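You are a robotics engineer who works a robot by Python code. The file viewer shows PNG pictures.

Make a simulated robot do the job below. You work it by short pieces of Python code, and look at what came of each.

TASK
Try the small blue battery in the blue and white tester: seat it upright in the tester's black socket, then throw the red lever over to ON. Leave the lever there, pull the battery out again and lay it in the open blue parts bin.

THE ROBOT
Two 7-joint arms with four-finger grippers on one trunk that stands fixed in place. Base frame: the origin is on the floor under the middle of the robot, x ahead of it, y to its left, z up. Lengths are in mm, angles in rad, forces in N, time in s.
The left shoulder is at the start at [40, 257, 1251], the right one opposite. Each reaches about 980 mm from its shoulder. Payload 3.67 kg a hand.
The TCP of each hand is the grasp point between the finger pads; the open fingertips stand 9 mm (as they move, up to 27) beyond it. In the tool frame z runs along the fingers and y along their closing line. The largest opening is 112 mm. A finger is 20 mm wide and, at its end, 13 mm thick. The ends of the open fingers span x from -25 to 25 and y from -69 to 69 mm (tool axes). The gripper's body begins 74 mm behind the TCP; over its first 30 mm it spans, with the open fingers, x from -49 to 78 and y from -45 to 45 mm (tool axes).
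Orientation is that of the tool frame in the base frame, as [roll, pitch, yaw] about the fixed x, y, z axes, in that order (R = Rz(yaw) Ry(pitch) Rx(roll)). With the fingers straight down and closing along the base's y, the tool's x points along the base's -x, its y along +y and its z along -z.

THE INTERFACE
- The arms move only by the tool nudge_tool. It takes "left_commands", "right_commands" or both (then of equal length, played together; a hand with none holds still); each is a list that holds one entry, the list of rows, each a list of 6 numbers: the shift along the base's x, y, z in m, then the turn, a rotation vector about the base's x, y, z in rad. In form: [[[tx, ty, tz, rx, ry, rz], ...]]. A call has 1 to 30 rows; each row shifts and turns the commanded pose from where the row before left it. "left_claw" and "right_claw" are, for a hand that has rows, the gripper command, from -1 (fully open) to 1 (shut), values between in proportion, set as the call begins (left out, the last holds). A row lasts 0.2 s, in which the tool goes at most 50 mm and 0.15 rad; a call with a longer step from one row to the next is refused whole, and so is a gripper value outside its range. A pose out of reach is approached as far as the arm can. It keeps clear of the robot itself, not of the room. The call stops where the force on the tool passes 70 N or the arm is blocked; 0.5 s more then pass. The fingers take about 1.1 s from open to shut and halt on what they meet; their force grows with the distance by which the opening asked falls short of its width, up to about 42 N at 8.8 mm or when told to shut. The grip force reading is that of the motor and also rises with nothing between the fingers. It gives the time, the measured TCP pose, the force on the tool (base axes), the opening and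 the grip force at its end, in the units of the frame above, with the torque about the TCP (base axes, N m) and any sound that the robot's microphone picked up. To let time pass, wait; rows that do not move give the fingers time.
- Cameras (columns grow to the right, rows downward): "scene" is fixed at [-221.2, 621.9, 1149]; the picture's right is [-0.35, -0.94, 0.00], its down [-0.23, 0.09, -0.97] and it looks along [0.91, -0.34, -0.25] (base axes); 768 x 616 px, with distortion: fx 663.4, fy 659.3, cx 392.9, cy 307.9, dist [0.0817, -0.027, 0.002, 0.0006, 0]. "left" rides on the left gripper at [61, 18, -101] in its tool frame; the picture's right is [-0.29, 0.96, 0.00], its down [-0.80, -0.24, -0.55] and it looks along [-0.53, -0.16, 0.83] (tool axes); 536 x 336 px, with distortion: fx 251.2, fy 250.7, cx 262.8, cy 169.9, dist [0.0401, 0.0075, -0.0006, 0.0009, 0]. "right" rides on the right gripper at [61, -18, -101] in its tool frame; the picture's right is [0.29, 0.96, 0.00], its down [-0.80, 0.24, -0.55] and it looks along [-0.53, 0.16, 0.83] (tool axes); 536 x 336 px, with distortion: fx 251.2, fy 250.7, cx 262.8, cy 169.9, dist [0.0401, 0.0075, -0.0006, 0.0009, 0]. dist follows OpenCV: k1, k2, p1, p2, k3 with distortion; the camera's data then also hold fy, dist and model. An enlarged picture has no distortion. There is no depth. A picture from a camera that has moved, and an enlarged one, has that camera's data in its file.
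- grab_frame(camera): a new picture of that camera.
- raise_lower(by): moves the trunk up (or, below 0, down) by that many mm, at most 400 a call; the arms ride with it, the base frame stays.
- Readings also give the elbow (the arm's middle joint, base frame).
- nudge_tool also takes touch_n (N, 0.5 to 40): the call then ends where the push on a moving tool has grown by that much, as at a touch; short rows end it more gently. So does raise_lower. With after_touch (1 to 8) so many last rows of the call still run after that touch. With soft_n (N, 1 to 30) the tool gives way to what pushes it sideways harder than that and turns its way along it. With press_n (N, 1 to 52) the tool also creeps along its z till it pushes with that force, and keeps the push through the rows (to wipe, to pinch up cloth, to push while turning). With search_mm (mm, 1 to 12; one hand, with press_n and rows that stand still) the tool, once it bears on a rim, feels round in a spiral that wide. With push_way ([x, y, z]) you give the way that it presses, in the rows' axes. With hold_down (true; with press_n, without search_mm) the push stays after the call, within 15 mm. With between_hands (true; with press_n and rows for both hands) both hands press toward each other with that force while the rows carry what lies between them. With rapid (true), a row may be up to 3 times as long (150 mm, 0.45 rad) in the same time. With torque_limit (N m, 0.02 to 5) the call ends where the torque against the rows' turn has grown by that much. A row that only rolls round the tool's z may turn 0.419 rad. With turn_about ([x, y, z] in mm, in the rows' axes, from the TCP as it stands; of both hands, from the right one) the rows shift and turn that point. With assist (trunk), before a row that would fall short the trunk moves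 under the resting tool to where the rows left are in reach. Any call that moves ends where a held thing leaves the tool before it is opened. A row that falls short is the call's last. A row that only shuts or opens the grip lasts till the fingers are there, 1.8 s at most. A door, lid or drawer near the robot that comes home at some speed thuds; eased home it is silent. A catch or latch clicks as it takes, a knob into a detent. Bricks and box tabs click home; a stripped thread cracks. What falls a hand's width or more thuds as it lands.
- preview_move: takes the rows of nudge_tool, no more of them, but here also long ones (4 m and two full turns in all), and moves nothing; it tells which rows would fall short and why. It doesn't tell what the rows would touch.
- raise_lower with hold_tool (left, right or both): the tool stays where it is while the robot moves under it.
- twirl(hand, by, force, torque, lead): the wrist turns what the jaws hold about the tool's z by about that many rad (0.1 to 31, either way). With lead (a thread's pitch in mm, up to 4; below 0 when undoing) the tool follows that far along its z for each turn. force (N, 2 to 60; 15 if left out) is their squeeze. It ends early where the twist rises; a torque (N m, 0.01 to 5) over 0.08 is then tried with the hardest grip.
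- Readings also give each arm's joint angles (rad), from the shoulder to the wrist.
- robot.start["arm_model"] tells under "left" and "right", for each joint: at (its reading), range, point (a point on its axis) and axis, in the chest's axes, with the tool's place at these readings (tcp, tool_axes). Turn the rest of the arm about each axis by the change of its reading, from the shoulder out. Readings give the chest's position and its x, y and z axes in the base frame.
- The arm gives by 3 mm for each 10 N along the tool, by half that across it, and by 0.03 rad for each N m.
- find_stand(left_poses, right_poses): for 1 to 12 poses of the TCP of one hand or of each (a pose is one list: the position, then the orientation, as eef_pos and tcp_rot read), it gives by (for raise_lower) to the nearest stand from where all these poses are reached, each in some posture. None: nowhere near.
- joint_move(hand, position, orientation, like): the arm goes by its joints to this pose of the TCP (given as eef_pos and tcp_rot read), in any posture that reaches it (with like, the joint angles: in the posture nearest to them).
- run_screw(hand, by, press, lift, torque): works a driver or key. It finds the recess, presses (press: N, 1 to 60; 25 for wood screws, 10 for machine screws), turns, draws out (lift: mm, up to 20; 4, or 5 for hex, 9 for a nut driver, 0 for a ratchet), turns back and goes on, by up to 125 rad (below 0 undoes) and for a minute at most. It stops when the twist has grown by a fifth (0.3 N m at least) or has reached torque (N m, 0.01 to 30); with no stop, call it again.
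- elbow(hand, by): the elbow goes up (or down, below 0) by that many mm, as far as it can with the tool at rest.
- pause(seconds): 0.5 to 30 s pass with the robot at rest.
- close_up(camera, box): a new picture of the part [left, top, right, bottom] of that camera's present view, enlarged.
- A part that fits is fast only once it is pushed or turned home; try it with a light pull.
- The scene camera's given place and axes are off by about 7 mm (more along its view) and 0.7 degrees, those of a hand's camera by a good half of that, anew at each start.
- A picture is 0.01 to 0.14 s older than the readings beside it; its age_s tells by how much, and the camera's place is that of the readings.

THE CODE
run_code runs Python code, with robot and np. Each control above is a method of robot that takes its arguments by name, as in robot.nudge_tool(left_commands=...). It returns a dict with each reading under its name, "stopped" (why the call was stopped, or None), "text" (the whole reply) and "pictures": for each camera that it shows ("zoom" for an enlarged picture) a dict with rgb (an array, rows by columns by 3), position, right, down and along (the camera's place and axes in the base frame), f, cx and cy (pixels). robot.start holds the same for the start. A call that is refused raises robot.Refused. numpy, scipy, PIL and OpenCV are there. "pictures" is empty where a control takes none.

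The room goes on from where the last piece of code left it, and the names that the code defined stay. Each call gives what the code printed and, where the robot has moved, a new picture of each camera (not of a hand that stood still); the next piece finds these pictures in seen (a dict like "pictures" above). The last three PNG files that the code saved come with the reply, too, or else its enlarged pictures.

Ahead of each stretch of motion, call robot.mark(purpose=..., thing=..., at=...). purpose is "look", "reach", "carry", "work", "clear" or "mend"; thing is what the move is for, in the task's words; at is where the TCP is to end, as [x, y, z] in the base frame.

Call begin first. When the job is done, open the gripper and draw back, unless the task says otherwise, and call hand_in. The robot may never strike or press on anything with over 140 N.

Request:
begin()

```text
The code runs in /workdir/runs/start0.
clock: 0.0
left_eef_pos: [323.6, 490.4, 1183.1]
left_tcp_rot: [-3.139, 0.0, -3.138]
left_contact_force: [0.0, 1.0, 0.7]
left_ft_torque: [-0.01, 0.01, 0.03]
left_width: 112.2
left_finger_force: 0.1
left_joint angles: [0.918, 2.096, -0.649, 2.218, 2.018, -1.637, 0.284]
left_elbow: [-69.7, 570.3, 1367.5]
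right_eef_pos: [499.5, 93.2, 1218.6]
right_tcp_rot: [3.141, 0.001, 3.141]
right_contact_force: [0.4, -0.4, -0.2]
right_ft_torque: [-0.01, 0.03, 0.0]
right_width: 112.3
right_finger_force: 0.1
right_joint angles: [1.834, 0.162, -1.412, 1.463, -1.33, 1.792, -1.794]
right_elbow: [378.8, -282.1, 1344.0]
trunk travel left (down, up): [-372.0, 142.0]
chest position: [5.3, 2.6, 1250.1]
chest axes: [[1.0, 0.0004, -0.0034], [-0.0004, 1.0, -0.0023], [0.0034, 0.0023, 1.0]]
at 0 s; pictures: scene, right, left
```

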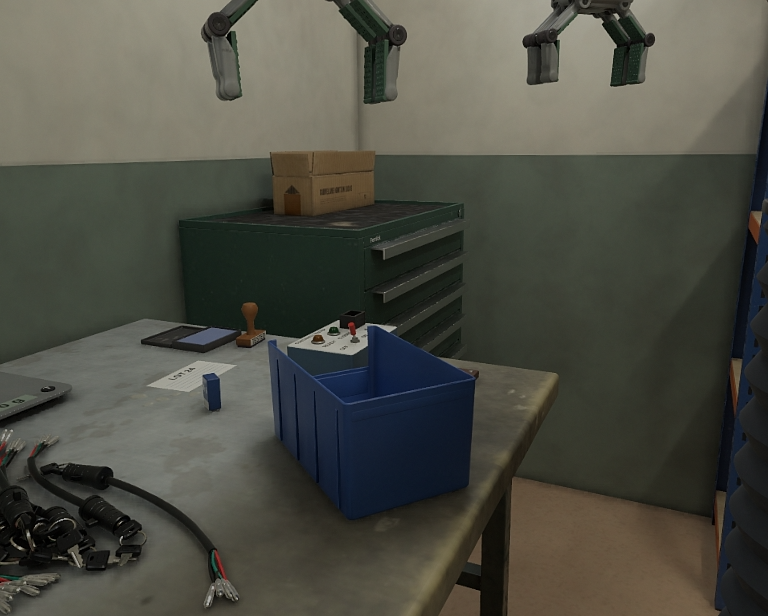

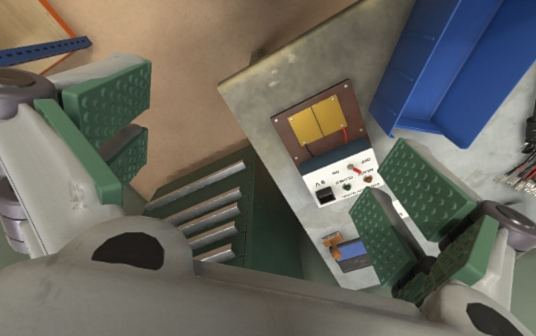

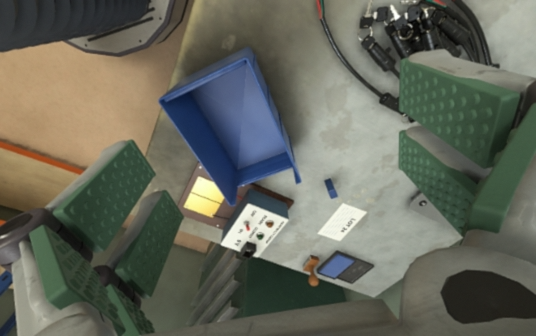

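```python
from PIL import Image
print(robot.start.keys())
for k,v in robot.start['pictures'].items():
    print(k,{a:b for a,b in v.items() if a!='rgb'})
print(robot.start['arm_model'])
Z={}
def zoom(name,cam,box):
    r=robot.close_up(camera=cam,box=box)
    p=r['pictures']['zoom']; Z[name]=p
    Image.fromarray(p['rgb']).save(name+'.png')
    print(name,p['rgb'].shape,{a:b for a,b in p.items() if a!='rgb'})
    return p
zoom('s_test','scene',[280,290,410,390])
zoom('s_bat','scene',[160,350,260,430])
zoom('r_test','right',[280,120,410,220])
```

```text
dict_keys(['stopped', 'text', 'clock', 'left_eef_pos', 'left_tcp_rot', 'left_contact_force', 'left_ft_torque', 'left_width', 'left_finger_force', 'left_joint angles', 'left_elbow', 'right_eef_pos', 'right_tcp_rot', 'right_contact_force', 'right_ft_torque', 'right_width', 'right_finger_force', 'right_joint angles', 'right_elbow', 'trunk travel left (down, up)', 'chest position', 'chest axes', 'pictures', 'arm_model'])
scene {'position': array([-221.2,  621.9, 1149. ]), 'right': array([-0.3512, -0.9363,  0.    ]), 'down': array([-0.231 ,  0.0866, -0.9691]), 'along': array([ 0.9074, -0.3404, -0.2467]), 'f': 663.4, 'cx': 392.9, 'cy': 307.9, 'fy': 659.3, 'dist': array([ 0.0817, -0.027 ,  0.002 ,  0.0006,  0.    ]), 'model': 'radial', 'age_s': 0.106}
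right {'position': array([ 437.7,   74.6, 1320. ]), 'right': array([-2.887e-01,  9.574e-01, -8.000e-04]), 'down': array([0.7974, 0.241 , 0.5532]), 'along': array([ 0.5299,  0.1591, -0.8331]), 'f': 251.2, 'cx': 262.8, 'cy': 169.9, 'fy': 250.7, 'dist': array([ 0.0401,  0.0075, -0.0006,  0.0009,  0.    ]), 'model': 'radial', 'age_s': 0.029}
left {'position': array([ 262. ,  507.8, 1285.3]), 'right': array([ 2.865e-01,  9.581e-01, -7.000e-04]), 'down': array([ 0.7987, -0.2385,  0.5525]), 'along': array([ 0.5292, -0.1588, -0.8335]), 'f': 251.2, 'cx': 262.8, 'cy': 169.9, 'fy': 250.7, 'dist': array([ 0.0401,  0.0075, -0.0006,  0.0009,  0.    ]), 'model': 'radial', 'age_s': 0.022}
{'left': {'at': [0.91804, 2.09544, -0.64926, 2.21779, 2.0176, -1.63694, 0.28501], 'range': [[-1.15192, 2.96706], [-0.40143, 2.56563], [-2.56563, 2.56563], [0.03491, 2.51327], [-2.86234, 2.86234], [-2.00713, 2.00713], [-3.00197, 3.00197]], 'point': [[35.8, 178.2, 1.5], [35.8, 253.7, 1.6], [-6.3, 344.9, 33.8], [-75.4, 567.4, 119.1], [54.2, 559.8, 142.2], [314.3, 483.6, 161.3], [314.6, 483.8, 106.3]], 'axis': [[0.0, -1.0, -0.0023], [0.6047, -0.0018, 0.7964], [0.399, -0.8648, -0.3049], [0.1835, 0.4011, -0.8975], [-0.9573, 0.2803, -0.0705], [-0.2807, -0.9598, -0.0049], [-0.0056, -0.0035, 1.0]], 'slides': [False, False, False, False, False, False, False], 'tcp': [315.6, 484.4, -60.2], 'tool_axes': [[-1.0, -0.0006, -0.0056], [-0.0006, 1.0, 0.0035], [0.0056, 0.0035, -1.0]]}, 'right': {'at': [1.83434, 0.16197, -1.41127, 1.46171, -1.33029, 1.79228, -1.79385], 'range': [[-1.15192, 2.96706], [-0.40143, 2.56563], [-2.56563, 2.56563], [0.03491, 2.51327], [-2.86234, 2.86234], [-2.00713, 2.00713], [-3.00197, 3.00197]], 'point': [[35.8, -183.9, 0.6], [35.8, -259.4, 0.4], [136.2, -276.5, 27.9], [374.0, -284.8, 98.2], [431.6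, -171.9, 134.6], [490.0, 86.3, 195.6], [490.3, 86.5, 140.6]], 'axis': [[0.0, -1.0, -0.0023], [0.2638, 0.0022, -0.9646], [0.952, -0.1619, 0.2599], [-0.2851, -0.1589, 0.9452], [0.2147, 0.9505, 0.2246], [-0.9752, 0.2214, -0.0049], [0.0059, 0.0039, -1.0]], 'slides': [False, False, False, False, False, False, False], 'tcp': [491.3, 87.2, -25.9], 'tool_axes': [[-1.0, 0.0003, -0.0059], [0.0002, 1.0, 0.0039], [0.0059, 0.0039, -1.0]]}}
s_test (614, 768, 3) {'position': array([-221.2,  621.9, 1149. ]), 'right': array([-0.3512, -0.9363,  0.    ]), 'down': array([-0.231 ,  0.0866, -0.9691]), 'along': array([ 0.9074, -0.3404, -0.2467]), 'f': 3927.6, 'cx': 666.9, 'cy': 116.4, 'age_s': 0.106}
s_bat (614, 768, 3) {'position': array([-221.2,  621.9, 1149. ]), 'right': array([-0.3512, -0.9363,  0.    ]), 'down': array([-0.231 ,  0.0866, -0.9691]), 'along': array([ 0.9074, -0.3404, -0.2467]), 'f': 5081.9, 'cx': 1773.8, 'cy': -320.5, 'age_s': 0.106}
r_test (332, 536, 3) {'position': array([ 437.7,   74.6, 1320. ]), 'right': array([-2.887e-01,  9.574e-01, -8.000e-04]), 'down': array([0.7974, 0.241 , 0.5532]), 'along': array([ 0.5299,  0.1591, -0.8331]), 'f': 833.8, 'cx': -1.1, 'cy': 165.4, 'age_s': 0.029}
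at 0 s; pictures: s_test.png, s_bat.png, r_test.png
```

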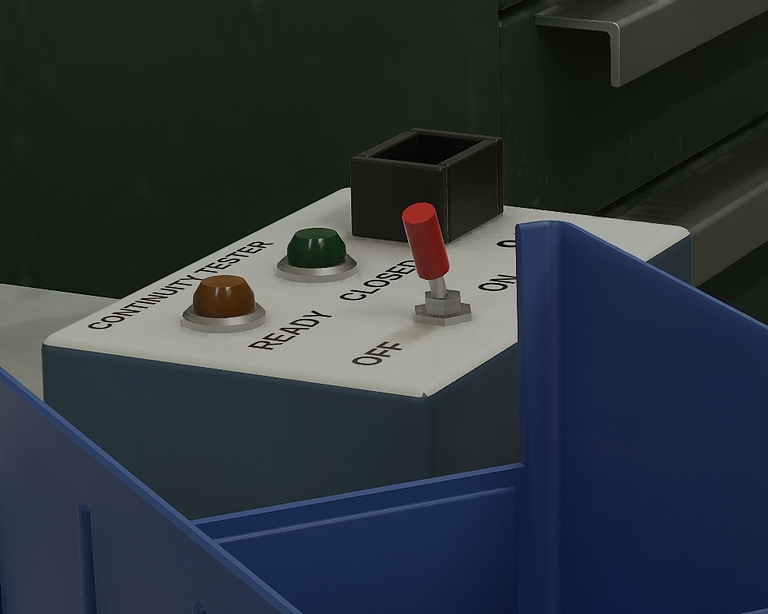

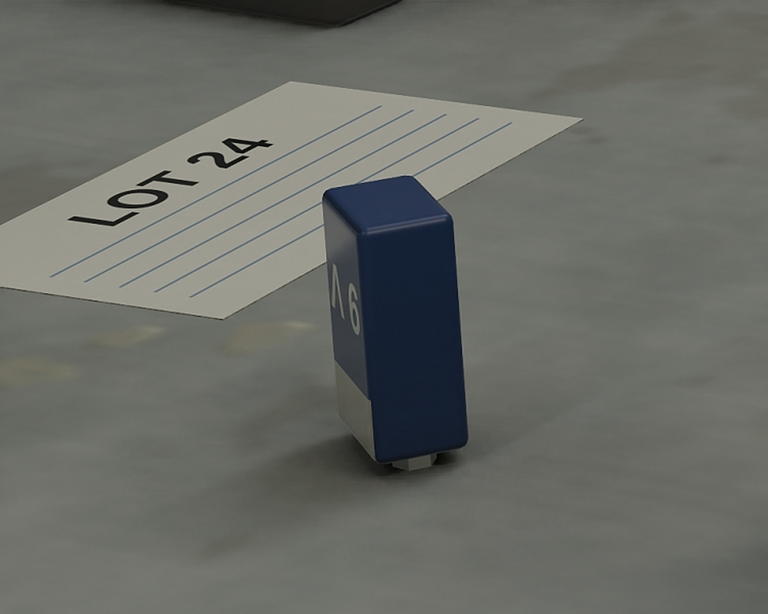

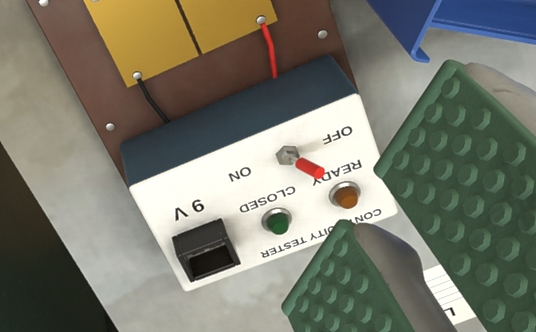

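```python
zoom('l_test','left',[205,195,305,265])
zoom('l_bat','left',[305,168,360,208])
zoom('r_sock','right',[300,155,380,210])
```

```text
l_test (332, 536, 3) {'position': array([ 262. ,  507.8, 1285.3]), 'right': array([ 2.865e-01,  9.581e-01, -7.000e-04]), 'down': array([ 0.7987, -0.2385,  0.5525]), 'along': array([ 0.5292, -0.1588, -0.8335]), 'f': 1195.7, 'cx': 305.0, 'cy': -119.5, 'age_s': 0.022}
l_bat (332, 536, 3) {'position': array([ 262. ,  507.8, 1285.3]), 'right': array([ 2.865e-01,  9.581e-01, -7.000e-04]), 'down': array([ 0.7987, -0.2385,  0.5525]), 'along': array([ 0.5292, -0.1588, -0.8335]), 'f': 2082.8, 'cx': -306.8, 'cy': 15.9, 'age_s': 0.022}
r_sock (332, 536, 3) {'position': array([ 437.7,   74.6, 1320. ]), 'right': array([-2.887e-01,  9.574e-01, -8.000e-04]), 'down': array([0.7974, 0.241 , 0.5532]), 'along': array([ 0.5299,  0.1591, -0.8331]), 'f': 1514.8, 'cx': -193.8, 'cy': 89.9, 'age_s': 0.029}
at 0 s; pictures: l_test.png, l_bat.png, r_sock.png
```

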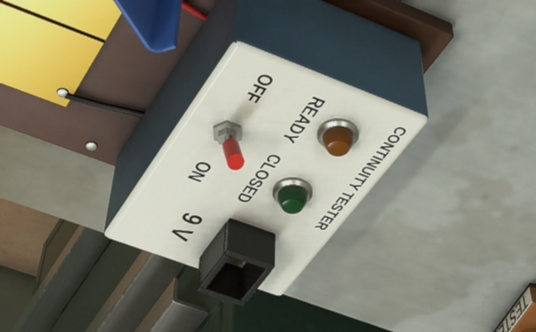

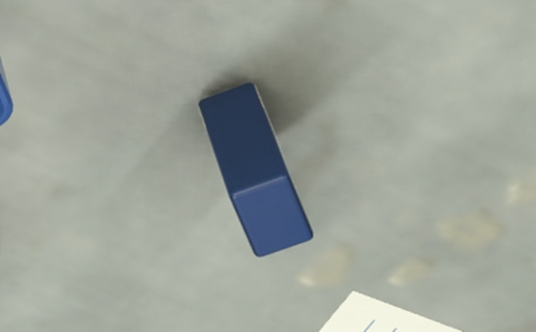

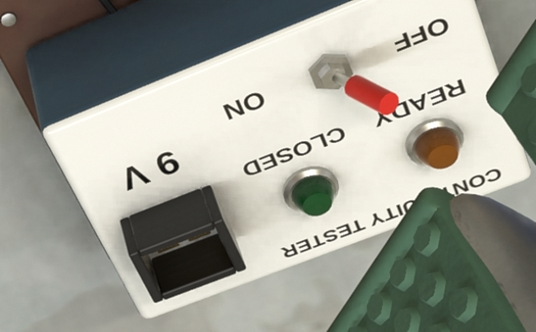

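```python
import cv2
from scipy.spatial.transform import Rotation as Rot
np.set_printoptions(precision=2,suppress=True)
def ray(p,uv):
    if 'dist' in p and p['dist'] is not None:
        K=np.array([[p['f'],0,p['cx']],[0,p.get('fy',p['f']),p['cy']],[0,0,1]])
        x,y=cv2.undistortPoints(np.array([[uv]],float),K,np.array(p['dist']))[0,0]
    else:
        x=(uv[0]-p['cx'])/p['f'];y=(uv[1]-p['cy'])/p['f']
    d=x*np.array(p['right'])+y*np.array(p['down'])+np.array(p['along'])
    return np.array(p['position'],float),d/np.linalg.norm(d)
def proj(p,X):
    d=np.array(X)-p['position']; c=np.array([d@p['right'],d@p['down'],d@p['along']])
    if 'dist' in p:
        K=np.array([[p['f'],0,p['cx']],[0,p.get('fy',p['f']),p['cy']],[0,0,1]])
        return cv2.projectPoints(c[None],np.zeros(3),np.zeros(3),K,np.array(p['dist']))[0][0,0]
    return np.array([p['cx']+p['f']*c[0]/c[2],p['cy']+p['f']*c[1]/c[2]])
def tri(*obs):
    A=np.zeros((3,3));b=np.zeros(3);rs=[]
    for n,uv in obs:
        o,d=ray(Z[n],uv);M=np.eye(3)-np.outer(d,d);A+=M;b+=M@o;rs.append((o,M))
    X=np.linalg.solve(A,b)
    return X,np.array([np.linalg.norm(M@(X-o)) for o,M in rs])
def onz(n,uv,z):
    o,d=ray(Z[n],uv);return o+d*(z-o[2])/d[2]
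for k,v in robot.start['pictures'].items(): Z[k+'0']=v
F={'tip':[('s_test',(418,210)),('l_test',(236,161)),('r_sock',(389,103))],
'nut':[('s_test',(443,297)),('l_test',(228,131)),('r_sock',(331,71))],
'green':[('s_test',(317,233)),('l_test',(292,206)),('r_sock',(316,204))],
'orange':[('s_test',(224,281)),('l_test',(339,147)),('r_sock',(442,156))],
'sL':[('s_test',(351,156)),('l_test',(274,265)),('r_sock',(245,268))],
'sF':[('s_test',(412,128)),('l_test',(243,305)),('r_sock',(155,302))],
'sR':[('s_test',(503,138)),('l_test',(198,289)),('r_sock',(131,254))],
'sN':[('s_test',(447,167)),('l_test',(224,249)),('r_sock',(222,222))],
'boxN':[('s_test',(425,397)),('l_test',(235,41)),('r_test',(358,93))],
'boxR':[('s_test',(692,228)),('l_test',(104,233)),('r_test',(129,186))],
'boxL':[('s_test',(42,343)),('l_test',(428,117)),('r_test',(398,214))],
'b1':[('s_bat',(360,232)),('l_bat',(288,175))],
'b2':[('s_bat',(453,216)),('l_bat',(231,196))],
'b3':[('s_bat',(412,175)),('l_bat',(256,258))],
'b4':[('s_bat',(322,190)),('l_bat',(314,237))],
'paper':[('s_bat',(223,319)),('l_bat',(353,291))],
}
for k,o in F.items(): print(k,*tri(*o))
```

```text
tip [660.3  353.88 888.05] [3.79 2.43 2.73]
nut [667.47 345.26 861.4 ] [5.32 4.04 3.86]
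green [720.22 363.15 867.29] [3.56 2.33 2.5 ]
orange [686.12 397.2  867.4 ] [3.39 2.75 2.49]
sL [748.95 344.96 878.52] [4.23 2.64 2.81]
sF [775.48 319.56 877.86] [4.19 2.1  2.81]
sR [755.47 300.58 878.28] [3.75 2.16 2.63]
sN [729.12 324.93 879.47] [3.32 2.98 1.78]
boxN [614.82 366.95 856.37] [3.25 2.34 2.39]
boxR [724.63 256.35 856.1 ] [5.   2.77 3.55]
boxL [691.06 442.52 855.53] [2.74 2.99 1.83]
b1 [639.58 561.04 840.11] [1.11 1.11]
b2 [642.51 545.14 839.95] [1.2 1.2]
b3 [666.77 549.04 839.73] [0.68 0.68]
b4 [663.24 565.12 840.23] [0.95 0.95]
paper [731.14 580.31 793.01] [0.75 0.75]
at 0 s; pictures: none, as the robot has not moved
```

```python
zoom('s_bin','scene',[250,310,500,530])
zoom('l_bin','left',[130,35,350,215])
zoom('r_bin','right',[350,0,536,165])
pi=np.pi
print(robot.find_stand(left_poses=[[653,555,848,pi,0,pi+0.166],[752,322,950,pi,0,pi-0.785],[752,322,910,pi,0,pi-0.785],[635,380,900,pi,0,pi-0.785],[450,400,850,pi,0,pi]])['text'])
print(robot.preview_move(left_commands=[[[0.329,0.065,-0.27,0,0,0.166],[0,0,-0.065,0,0,0],[0,0,0.11,0,0,0],[0.099,-0.233,0,0,0,-0.95],[0,0,-0.05,0,0,0]]])['text'])
```

```text
s_bin (614, 768, 3) {'position': array([-221.2,  621.9, 1149. ]), 'right': array([-0.35, -0.94,  0.  ]), 'down': array([-0.23,  0.09, -0.97]), 'along': array([ 0.91, -0.34, -0.25]), 'f': 1860.6, 'cx': 433.8, 'cy': -5.9, 'age_s': 0.106}
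l_bin (332, 536, 3) {'position': array([ 262. ,  507.8, 1285.3]), 'right': array([ 0.29,  0.96, -0.  ]), 'down': array([ 0.8 , -0.24,  0.55]), 'along': array([ 0.53, -0.16, -0.83]), 'f': 467.0, 'cx': 309.5, 'cy': 247.9, 'age_s': 0.022}
r_bin (332, 536, 3) {'position': array([ 437.7,   74.6, 1320. ]), 'right': array([-0.29,  0.96, -0.  ]), 'down': array([0.8 , 0.24, 0.55]), 'along': array([ 0.53,  0.16, -0.83]), 'f': 516.5, 'cx': -21.6, 'cy': 341.0, 'age_s': 0.029}
by: -100.0
every row is in reach
at 0 s; pictures: scene, s_bin.png, l_bin.png, r_bin.png
```

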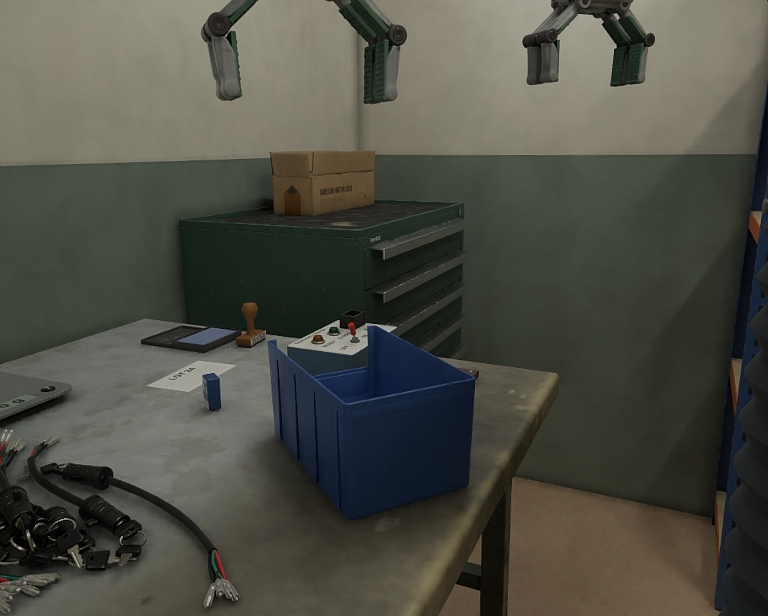

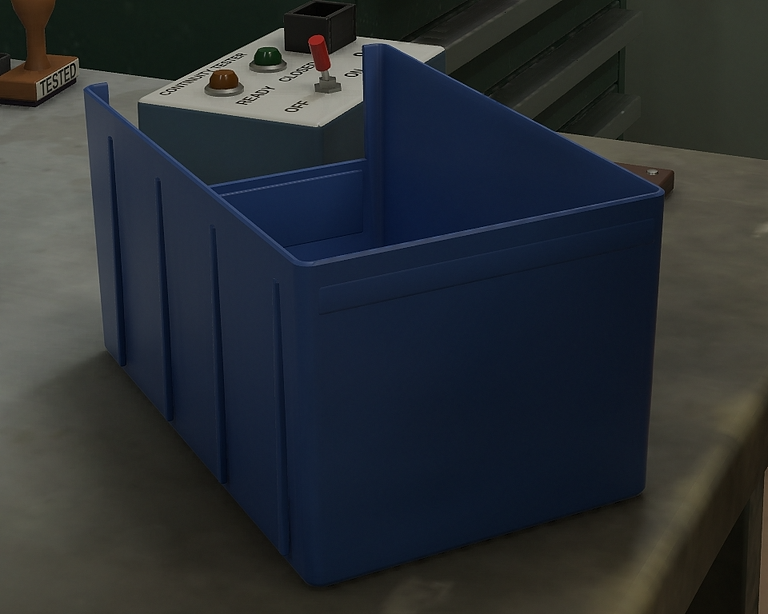

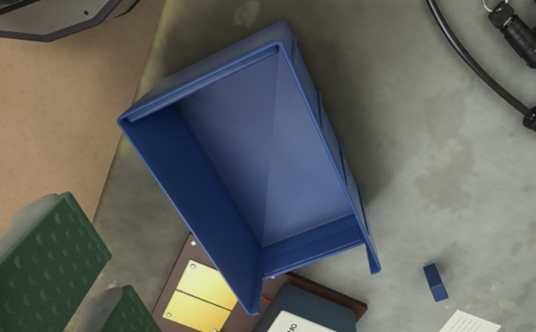

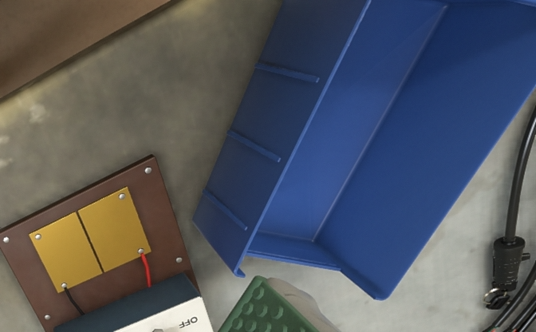

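```python
F.update({'binNL':[('s_bin',(301,264)),('l_bin',(280,41))],
'binNR':[('s_bin',(664,192)),('l_bin',(117,121))],
'binFR':[('s_bin',(382,43)),('l_bin',(249,315)),('r_bin',(234,272))],
'binFL':[('s_bin',(84,87)),('l_bin',(381,271)),('r_bin',(385,299))]})
for k in F:
    if k.startswith('bin'): print(k,*tri(*F[k]))
from scipy.optimize import least_squares
cam_of=lambda n:{'s':0,'l':1,'r':2}[n[0]]
keys=list(F)
def res(x):
    r=[]
    for i,k in enumerate(keys):
        X=x[18+3*i:21+3*i]
        for n,uv in F[k]:
            c=cam_of(n);o,d=ray(Z[n],uv);o=o+x[6*c:6*c+3];d=Rot.from_rotvec(x[6*c+3:6*c+6]/1000).apply(d)
            r+=list(((X-o)-d*((X-o)@d))/(2 if k.startswith('bin') else 0.7))
    for c,(a,b) in enumerate([(5,8),(2.5,4),(2.5,4)]):
        r+=list(x[6*c:6*c+3]/a)+list(x[6*c+3:6*c+6]/b)
    return np.array(r)
x0=np.concatenate([np.zeros(18)]+[tri(*F[k])[0] for k in keys])
s=least_squares(res,x0);print(s.cost,s.x[:18].reshape(3,6))
for i,k in enumerate(keys):print(k,s.x[18+3*i:21+3*i])
print(robot.preview_move(left_commands=[[[0.329,0.065,-0.27,0,0,0.166],[0,0,-0.065,0,0,0],[0,0,0.11,0,0,0],[0.099,-0.233,0,0,0,-0.95],[0,0,-0.05,0,0,0],[0,0,-0.02,0,0,0],[0,0,-0.02,0,0,0],[0,0,-0.02,0,0,0],[0,0,-0.02,0,0,0],[0,0,-0.02,0,0,0]]])['text'])
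```

```text
binNL [315.22 467.66 917.97] [1.46 1.46]
binNR [334.7  325.38 917.46] [0.45 0.45]
binFR [565.44 349.52 910.6 ] [4.11 1.49 3.31]
binFL [548.62 494.36 910.23] [2.58 2.65 2.31]
17.81370896014355 [[-7.    3.43  1.65  5.94 -1.76 -8.22]
 [ 2.   -3.27 -0.36 -2.64 -1.69 -0.75]
 [-0.25  2.41 -0.06  0.89  1.    2.55]]
tip [656.57 351.87 891.69]
nut [663.81 343.36 865.04]
green [715.6  361.08 871.41]
orange [682.09 394.94 871.36]
sL [743.74 342.95 882.78]
sF [769.77 317.73 882.23]
sR [750.15 298.89 882.45]
sN [724.26 323.08 883.52]
boxN [611.96 365.01 859.66]
boxR [720.13 254.97 859.81]
boxL [687.04 440.   859.62]
b1 [644.27 557.43 838.43]
b2 [647.26 541.37 838.17]
b3 [671.47 545.21 838.17]
b4 [667.85 561.45 838.77]
paper [736.22 576.56 791.36]
binNL [318.46 463.88 914.8 ]
binNR [338.12 318.84 913.11]
binFR [563.02 347.55 913.58]
binFL [546.57 491.73 913.38]
every row is in reach
at 0 s; pictures: scene
```

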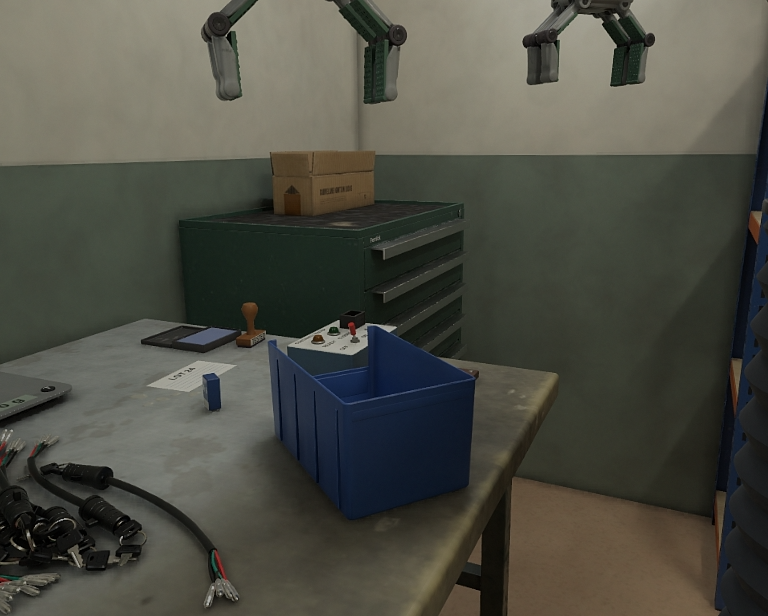

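```python
last=robot.start
def show(r):
    global last; last=r
    print('t',r['clock'],'stop',r['stopped'],'pos',r['left_eef_pos'],'rot',r['left_tcp_rot'],'F',r['left_contact_force'],'T',r['left_ft_torque'],'w',r['left_width'],'gf',r['left_finger_force'])
    for l in r['text'].split('\n'):
        if not l.startswith(('left_','right_','clock','chest axes','trunk')): print('   ',l)
    print('   joints',r['left_joint angles'])
def Rdown(yaw): return Rot.from_euler('xyz',[pi,0,pi+yaw])
def claw(w): return float(1-2*w/112)
def path_rows(pts,R1,n,p0=None,R0=None,rspan=(0,1)):
    p0=np.array(last['left_eef_pos'],float) if p0 is None else np.array(p0,float)
    R0=Rot.from_euler('xyz',last['left_tcp_rot']) if R0 is None else R0
    P=[p0]+[np.array(p,float) for p in pts]
    from math import comb
    m=len(P)-1; tt=np.linspace(0,1,400)
    C=sum(comb(m,i)*((1-tt)**(m-i)*tt**i)[:,None]*P[i] for i in range(m+1))
    L=np.r_[0,np.cumsum(np.linalg.norm(np.diff(C,axis=0),axis=1))]
    u=np.linspace(0,1,n+1); sm=lambda u:3*u**2-2*u**3
    Q=np.array([np.interp(sm(u)*L[-1],L,C[:,k]) for k in range(3)]).T
    rv=(R1*R0.inv()).as_rotvec() if R1 is not None else np.zeros(3)
    sr=sm(np.clip((u-rspan[0])/(rspan[1]-rspan[0]),0,1))
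    rows=np.c_[np.diff(Q,axis=0)/1000,np.diff(sr)[:,None]*rv]
    assert np.linalg.norm(rows[:,:3],axis=1).max()<0.05 and np.linalg.norm(rows[:,3:],axis=1).max()<0.15
    return rows.tolist()
robot.mark(purpose='reach',thing='small blue battery',at=[657,551,905])
show(robot.raise_lower(by=-100))
rows=path_rows([[640,551,1050],[657,551,905]],Rdown(0.168),15)
show(robot.nudge_tool(left_commands=[rows],left_claw=claw(50)))
```

```text
t 1.8 stop None pos [322.5, 488.3, 1085.7] rot [-3.139, 0.0, -3.138] F [-0.2, -0.5, 0.1] T [-0.03, -0.03, 0.03] w 112.2 gf 0.0
    chest position: [2.8, 2.3, 1150.8]
   joints [0.922, 2.094, -0.651, 2.218, 2.018, -1.639, 0.286]
t 6.2 stop None pos [655.8, 550.6, 905.4] rot [-3.137, 0.001, -2.977] F [0.2, 0.1, -0.2] T [-0.03, -0.02, -0.01] w 50.4 gf 0.1
    left joints allow a turn about the tool's z of: [3.142, -3.142]
    chest position: [6.7, 2.1, 1150.3]
   joints [1.119, 0.93, -0.829, 1.084, 1.157, -1.754, 0.18]
at 6 s; pictures: scene, right, left
```

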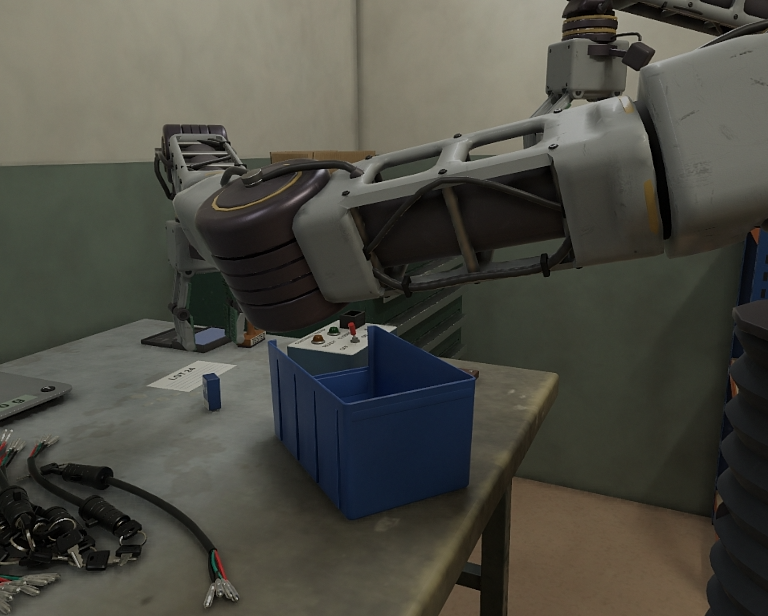

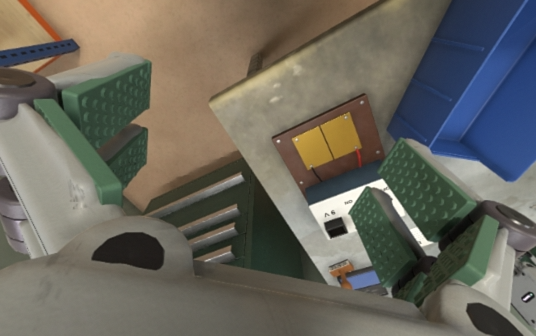

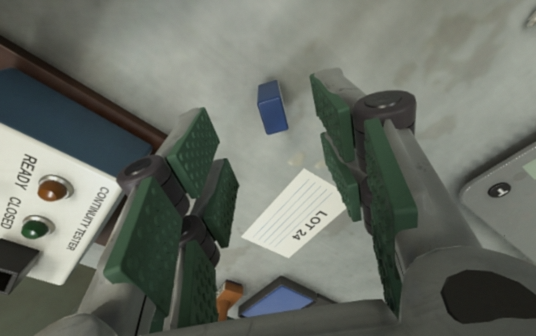

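```python
print(last['left_elbow'])
POSE={}
def zl(name,box):
    p=zoom(name,'left',box);POSE[name]=(np.array(last['left_eef_pos']),Rot.from_euler('xyz',last['left_tcp_rot']));return p
for n in ['l_test','l_bat','l_bin']: POSE[n]=(np.array(robot.start['left_eef_pos']),Rot.from_euler('xyz',robot.start['left_tcp_rot']))
zl('l_bat2',[220,75,324,140])
zl('l_test2',[0,140,220,300])
zoom('s_f2','scene',[140,300,290,420])
```

```text
[254.8, 522.5, 1067.5]
l_bat2 (332, 536, 3) {'position': array([ 591.7,  558.5, 1006.4]), 'right': array([ 0.13,  0.99, -0.  ]), 'down': array([ 0.83, -0.1 ,  0.55]), 'along': array([ 0.55, -0.07, -0.83]), 'f': 1289.8, 'cx': 221.1, 'cy': 485.0, 'age_s': 0.036}
l_test2 (332, 536, 3) {'position': array([ 591.7,  558.5, 1006.4]), 'right': array([ 0.13,  0.99, -0.  ]), 'down': array([ 0.83, -0.1 ,  0.55]), 'along': array([ 0.55, -0.07, -0.83]), 'f': 524.7, 'cx': 566.1, 'cy': 62.4, 'age_s': 0.036}
s_f2 (614, 768, 3) {'position': array([-221.2,  621.9, 1149. ]), 'right': array([-0.35, -0.94,  0.  ]), 'down': array([-0.23,  0.09, -0.97]), 'along': array([ 0.91, -0.34, -0.25]), 'f': 3389.1, 'cx': 1285.0, 'cy': 41.3, 'age_s': 0.054}
at 6 s; pictures: l_bat2.png, l_test2.png, s_f2.png
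```

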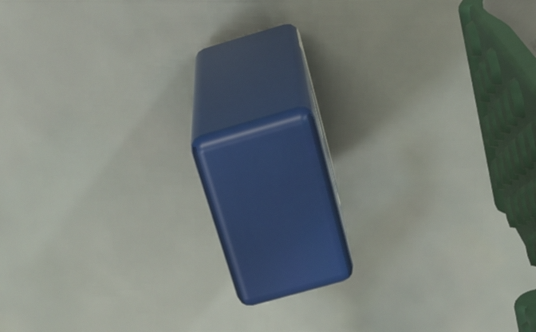

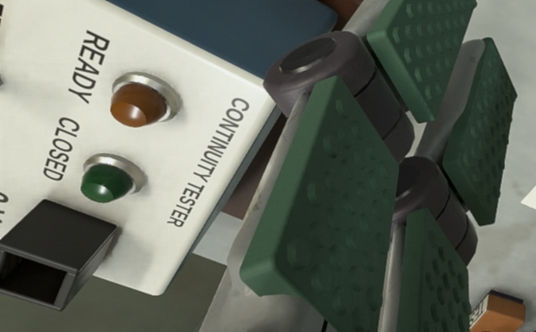

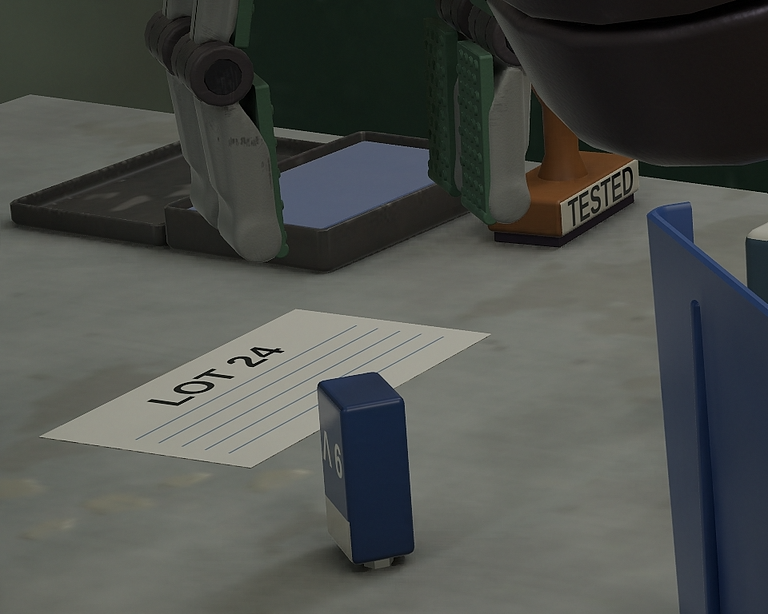

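```python
for z in (836,838,840,842):
    C=np.array([onz('l_bat2',uv,z) for uv in [(311,104),(190,140),(242,308),(355,277)]])
    e=[C[(i+1)%4]-C[i] for i in range(4)]
    print(z,C.mean(0),[round(np.linalg.norm(a),1) for a in e],[round(np.degrees(np.arctan2(a[1],a[0])),1) for a in e])
zl('l_fa',[140,95,260,185])
zl('l_fb',[280,60,400,150])
zl('l_fc',[140,60,420,260])
p,R=POSE['l_fa']
for x in (25,5,-5,-25):
  for y in (-25.2,25.2):
    X=p+R.apply([x,y,24]);print(x,y,proj(Z['l_fa' if y<0 else 'l_fb'],X),proj(Z['l_fc'],X),proj(Z['s_f2'],X))
```

```text
836 [659.37 557.15 836.  ] [np.float64(16.8), np.float64(25.9), np.float64(16.9), np.float64(25.9)] [np.float64(-80.5), np.float64(8.9), np.float64(99.6), np.float64(-171.0)]
838 [658.58 557.17 838.  ] [np.float64(16.6), np.float64(25.6), np.float64(16.7), np.float64(25.6)] [np.float64(-80.5), np.float64(8.9), np.float64(99.6), np.float64(-171.0)]
840 [657.78 557.18 840.  ] [np.float64(16.4), np.float64(25.3), np.float64(16.5), np.float64(25.3)] [np.float64(-80.5), np.float64(8.9), np.float64(99.6), np.float64(-171.0)]
842 [656.99 557.2  842.  ] [np.float64(16.2), np.float64(25.0), np.float64(16.3), np.float64(25.0)] [np.float64(-80.5), np.float64(8.9), np.float64(99.6), np.float64(-171.0)]
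l_fa (332, 536, 3) {'position': array([ 591.7,  558.5, 1006.4]), 'right': array([ 0.13,  0.99, -0.  ]), 'down': array([ 0.83, -0.1 ,  0.55]), 'along': array([ 0.55, -0.07, -0.83]), 'f': 928.2, 'cx': 498.0, 'cy': 276.0, 'age_s': 0.036}
l_fb (332, 536, 3) {'position': array([ 591.7,  558.5, 1006.4]), 'right': array([ 0.13,  0.99, -0.  ]), 'down': array([ 0.83, -0.1 ,  0.55]), 'along': array([ 0.55, -0.07, -0.83]), 'f': 930.7, 'cx': -14.3, 'cy': 404.4, 'age_s': 0.036}
l_fc (332, 536, 3) {'position': array([ 591.7,  558.5, 1006.4]), 'right': array([ 0.13,  0.99, -0.  ]), 'down': array([ 0.83, -0.1 ,  0.55]), 'along': array([ 0.55, -0.07, -0.83]), 'f': 418.9, 'cx': 240.6, 'cy': 181.9, 'age_s': 0.036}
25 -25.2 [278.06  69.19] [141.34  88.56] [486.01 244.87]
25 25.2 [116.99  91.41] [299.69  41.02] [289.76 276.26]
5 -25.2 [332.35 189.7 ] [165.84 142.95] [463.11 224.77]
5 25.2 [146.76 227.76] [313.09 102.39] [270.01 255.  ]
-5 -25.2 [356.56 243.44] [176.77 167.2 ] [451.98 215.01]
-5 25.2 [159.94 288.13] [319.02 129.57] [260.41 244.67]
-25 -25.2 [400.08 340.06] [196.41 210.81] [430.33 196.01]
-25 25.2 [183.5  396.06] [329.63 178.15] [241.77 224.6 ]
at 6 s; pictures: l_fa.png, l_fb.png, l_fc.png
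```

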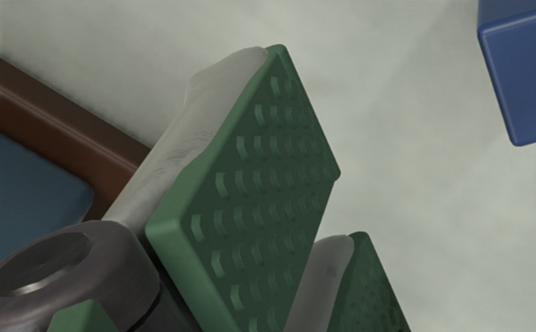

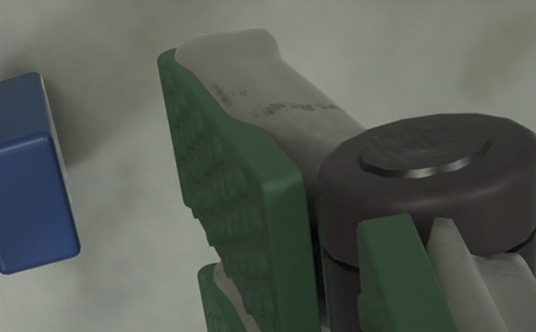

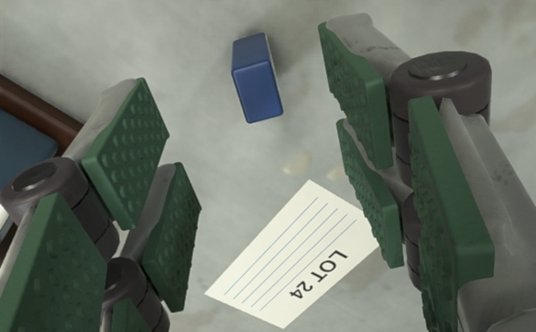

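```python
for n in ['r_test','r_sock','r_bin']: POSE[n]=(np.array(robot.start['right_eef_pos']),Rot.from_euler('xyz',robot.start['right_tcp_rot']))
F['b1']=[('s_bat',(359,232)),('l_bat',(288,174)),('l_bat2',(311,104))]
F['b2']=[('s_bat',(454,215)),('l_bat',(230,196)),('l_bat2',(190,140))]
F['b3']=[('s_bat',(412,174)),('l_bat',(255,259)),('l_bat2',(242,308))]
F['b4']=[('s_bat',(321,190)),('l_bat',(315,238)),('l_bat2',(355,277))]
F['green'].append(('l_test2',(95,186)));F['orange'].append(('l_test2',(127,110)))
F['sL'].append(('l_test2',(77,270)));F['sF'].append(('l_test2',(62,309)))
F['paper'].append(('l_fc',(308,179)))
F['paper2']=[('s_bat',(584,119)),('l_fc',(204,293))]
F['paper3']=[('s_bat',(291,82)),('l_fc',(283,329))]
FING=[('l_fa',(285,44),1,0,-1),('l_fa',(342,176),1,1,-1),('l_fa',(366,232),-1,1,-1),('l_fc',(202,207),-1,0,-1),
('l_fb',(157,54),1,0,1),('l_fb',(184,203),1,1,1),('l_fb',(196,268),-1,1,1),('s_f2',(487,224),1,0,-1),('s_f2',(287,257),1,0,1)]
def cray(n,uv,x):
    c=cam_of(n);o,d=ray(Z[n],uv);t=x[6*c:6*c+3];w=x[6*c+3:6*c+6]/1000
    if c>0:
        R=POSE[n][1];t=R.apply(t);w=R.apply(w)
    return o+t,Rot.from_rotvec(w).apply(d)
def BA():
    global CX,PT
    keys=list(F)
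    def res(x):
        r=[]
        for i,k in enumerate(keys):
            X=x[22+3*i:25+3*i]
            for n,uv in F[k]:
                o,d=cray(n,uv,x)
                r+=list(((X-o)-d*((X-o)@d))/(2 if k.startswith('bin') else (0.9 if np.linalg.norm(X-o)>350 else 0.5)))
        for n,uv,sx,inner,sy in FING:
            p,R=POSE[n];X=p+R.apply([sx*(x[19] if inner else x[18]),sy*x[20],x[21]])
            o,d=cray(n,uv,x);r+=list(((X-o)-d*((X-o)@d))/(0.3 if n[0]=='l' else 0.7))
        r+=[(x[18]-25)/0.5,(x[19]-5)/0.5,(x[20]-26)/1,(x[21]-22)/4]
        for c,(a,b) in enumerate([(5,8),(2.5,4),(2.5,4)]):
            r+=list(x[6*c:6*c+3]/a)+list(x[6*c+3:6*c+6]/b)
        return np.array(r)
    x0=np.concatenate([np.zeros(18),[25,5,26,22]]+[tri(*F[k])[0] for k in keys])
    s=least_squares(res,x0,loss='soft_l1');CX=s.x[:22];print(s.cost,CX[:18].reshape(3,6),CX[18:])
    PT={k:s.x[22+3*i:25+3*i] for i,k in enumerate(keys)}
    for k in keys:print(k,PT[k])
BA()
def conz(n,uv,z):
    o,d=cray(n,uv,CX);return o+d*(z-o[2])/d[2]
print(np.mean([PT['b%d'%i] for i in (1,2,3,4)],0),np.mean([PT[k] for k in ('sL','sF','sR','sN')],0))
```

```text
Traceback (most recent call last):
  File "code9", line 40, in <module>
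    BA()
    ~~^^
  File "code9", line 37, in BA
    s=least_squares(res,x0,loss='soft_l1');CX=s.x[:22];print(s.cost,CX[:18].reshape(3,6),CX[18:])
  File "code9", line 30, in res
    p,R=POSE[n];X=p+R.apply([sx*(x[19] if inner else x[18]),sy*x[20],x[21]])
        ~~~~^^^
KeyError: 's_f2'
at 6 s; pictures: none, as the robot has not moved
```

```python
POSE['s_f2']=POSE['l_fa']
BA()
def conz(n,uv,z):
    o,d=cray(n,uv,CX);return o+d*(z-o[2])/d[2]
print(np.mean([PT['b%d'%i] for i in (1,2,3,4)],0),np.mean([PT[k] for k in ('sL','sF','sR','sN')],0))
```

```text
18.011094461446937 [[-9.94  6.39  1.53  2.85 -0.07 -7.27]
 [-3.65 -4.99  1.38 -2.73 -3.77 -1.03]
 [-1.26  1.2  -0.29  0.01 -1.27 -0.68]] [25.16  4.99 25.9  20.52]
tip [661.5  352.27 888.54]
nut [669.14 343.75 860.99]
green [720.39 361.63 867.8 ]
orange [687.16 395.58 868.11]
sL [750.57 343.31 879.48]
sF [776.38 317.95 878.61]
sR [756.09 298.93 879.03]
sN [729.87 323.25 880.1 ]
boxN [616.58 365.48 856.28]
boxR [725.73 254.7  856.25]
boxL [692.65 441.06 855.89]
b1 [650.57 559.69 833.57]
b2 [653.39 543.04 833.63]
b3 [679.5  547.04 832.85]
b4 [676.55 563.85 833.02]
paper [745.01 578.7  785.17]
binNL [321.37 464.43 911.59]
binNR [341.   318.62 910.42]
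binFR [566.99 347.84 910.82]
binFL [550.77 493.02 910.31]
paper2 [840.15 495.5  784.82]
paper3 [893.24 552.61 783.44]
[665.   553.4  833.27] [753.23 320.86 879.31]
at 6 s; pictures: none, as the robot has not moved
```

```python
robot.mark(purpose='reach',thing='small blue battery',at=[665,553.5,837])
rows=path_rows([[665,553.5,885],[664.7,553.5,837]],Rdown(0.161),7)
show(robot.nudge_tool(left_commands=[rows]))
zl('l_bat3',[190,90,380,250])
zoom('s_f3','scene',[160,340,270,428]);POSE['s_f3']=POSE['l_bat3']
```

```text
t 7.9 stop None pos [665.5, 553.8, 839.0] rot [3.137, 0.001, -2.976] F [-0.6, -0.1, -0.3] T [0.01, 0.01, 0.0] w 50.4 gf 0.0
    left joints allow a turn about the tool's z of: [3.142, -2.967]
    chest position: [6.8, 2.2, 1150.3]
   joints [1.052, 0.88, -0.841, 0.993, 1.124, -1.639, 0.143]
l_bat3 (332, 536, 3) {'position': array([602.4, 560.7, 938.5]), 'right': array([0.13, 0.99, 0.  ]), 'down': array([ 0.83, -0.11,  0.55]), 'along': array([ 0.55, -0.07, -0.83]), 'f': 522.3, 'cx': 222.8, 'cy': 165.5, 'age_s': 0.037}
s_f3 (614, 768, 3) {'position': array([-221.2,  621.9, 1149. ]), 'right': array([-0.35, -0.94,  0.  ]), 'down': array([-0.23,  0.09, -0.97]), 'along': array([ 0.91, -0.34, -0.25]), 'f': 4620.4, 'cx': 1612.9, 'cy': -221.6, 'age_s': 0.088}
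at 8 s; pictures: scene, left, l_bat3.png, s_f3.png
```

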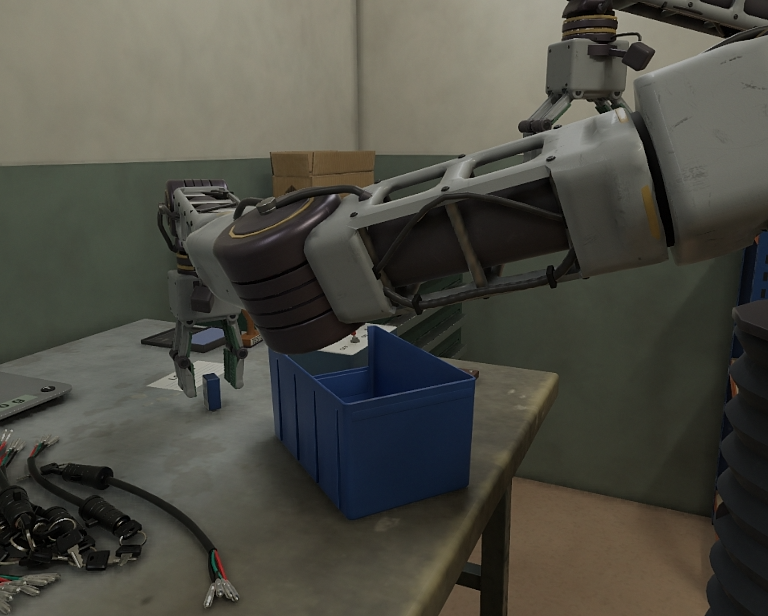

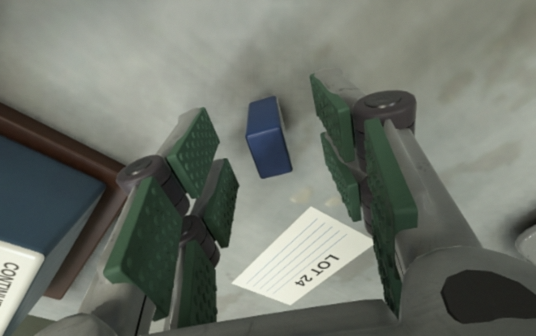

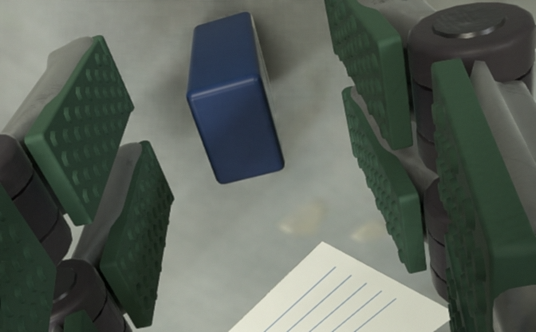

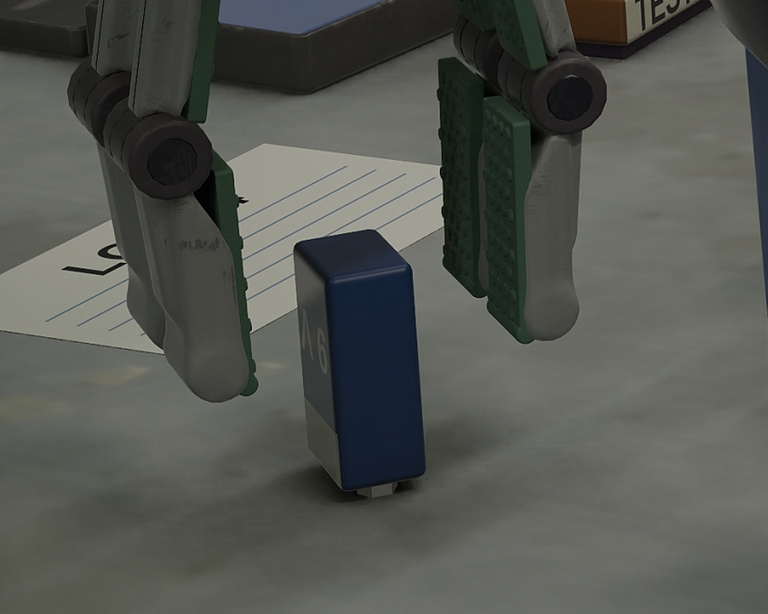

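```python
for k,uv in zip(('b1','b2','b3','b4'),[(261,74),(185,94),(218,186),(287,167)]):F[k].append(('l_bat3',uv))
F['paper'].append(('l_bat3',(322,241)))
FING+= [('s_f3',(520,345),1,0,-1),('s_f3',(258,392),1,0,1)]
BA()
B=np.mean([PT['b%d'%i] for i in (1,2,3,4)],0);p,R=POSE['l_bat3']
print(B,R.inv().apply(B-p))
C=np.array([conz('l_bat3',F['b%d'%i][-1][1],B[2]) for i in (1,2,3,4)]);print(R.inv().apply(C-p))
```

```text
30.18735795201418 [[-6.56  5.16  0.66  6.28 -1.55 -7.37]
 [-4.07 -5.11  2.19 -1.79 -5.99 -2.69]
 [-2.08  1.34 -0.56 -0.13 -1.93 -0.84]] [24.94  4.94 25.58 19.67]
tip [662.72 352.58 888.88]
nut [670.35 344.11 861.44]
green [721.5  362.03 868.  ]
orange [688.09 396.02 868.31]
sL [751.64 343.7  879.61]
sF [777.51 318.34 878.71]
sR [757.51 299.3  879.31]
sN [731.28 323.59 880.43]
boxN [617.78 365.8  856.69]
boxR [727.32 255.09 856.41]
boxL [693.67 441.27 856.57]
b1 [651.49 559.58 834.85]
b2 [654.29 543.08 834.89]
b3 [679.65 547.03 834.69]
b4 [676.58 563.7  834.82]
paper [744.51 578.46 787.57]
binNL [322.58 464.42 912.05]
binNR [342.58 318.88 910.32]
binFR [568.16 348.12 911.05]
binFL [551.63 493.01 910.93]
paper2 [838.68 496.26 786.89]
paper3 [890.32 552.95 786.22]
[665.5  553.35 834.81] [ 0.08 -0.46  4.18]
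[[ 11.4    7.72   4.21]
 [ 11.62  -9.01   4.13]
 [-13.74  -9.31   4.16]
 [-13.17   7.78   4.24]]
at 8 s; pictures: none, as the robot has not moved
```

```python
show(robot.nudge_tool(left_commands=[[[0]*6]],left_claw=1))
zl('l_held0',[190,90,380,250])
if 12<last['left_width']<20:
    robot.mark(purpose='carry',thing='small blue battery',at=[754.5,321,995])
    p=np.array(last['left_eef_pos'])
    rows=path_rows([p+[0,0,130],[690,490,1020],[754.5,321.2,995]],Rdown(-0.785),15,rspan=(0.2,1))
    show(robot.nudge_tool(left_commands=[rows]))
    print(last['left_elbow'])
    zl('l_s4',[200,50,330,140])
    zl('l_held1',[190,90,380,250])
```

```text
t 8.7 stop None pos [665.1, 554.2, 838.6] rot [3.141, -0.002, -2.983] F [0.3, -0.6, 0.0] T [0.02, -0.02, 0.01] w 17.6 gf 41.3
    left joints allow a turn about the tool's z of: [3.142, -2.967]
    chest position: [6.7, 2.1, 1150.3]
   joints [1.052, 0.878, -0.841, 0.99, 1.124, -1.641, 0.133]
l_held0 (332, 536, 3) {'position': array([600.7, 562.1, 939.5]), 'right': array([0.13, 0.99, 0.  ]), 'down': array([ 0.83, -0.11,  0.55]), 'along': array([ 0.55, -0.07, -0.83]), 'f': 522.3, 'cx': 222.8, 'cy': 165.5, 'age_s': 0.037}
t 12.1 stop None pos [755.7, 321.7, 994.5] rot [3.137, 0.007, 2.362] F [0.6, -0.2, -0.2] T [0.0, 0.0, -0.02] w 17.6 gf 41.8
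    left joints allow a turn about the tool's z of: [2.443, -3.665]
    chest position: [7.4, 1.0, 1149.8]
   joints [1.435, 0.468, -0.997, 0.824, 1.115, -1.838, -0.525]
[362.6, 389.1, 1124.6]
l_s4 (332, 536, 3) {'position': array([ 724.1,  377.5, 1094.5]), 'right': array([0.88, 0.48, 0.01]), 'down': array([ 0.39, -0.73,  0.56]), 'along': array([ 0.27, -0.49, -0.83]), 'f': 935.8, 'cx': 259.9, 'cy': 442.9, 'age_s': 0.039}
l_held1 (332, 536, 3) {'position': array([ 724.1,  377.5, 1094.5]), 'right': array([0.88, 0.48, 0.01]), 'down': array([ 0.39, -0.73,  0.56]), 'along': array([ 0.27, -0.49, -0.83]), 'f': 522.3, 'cx': 222.8, 'cy': 165.5, 'age_s': 0.039}
at 12 s; pictures: scene, left, l_held0.png, l_s4.png, l_held1.png
```

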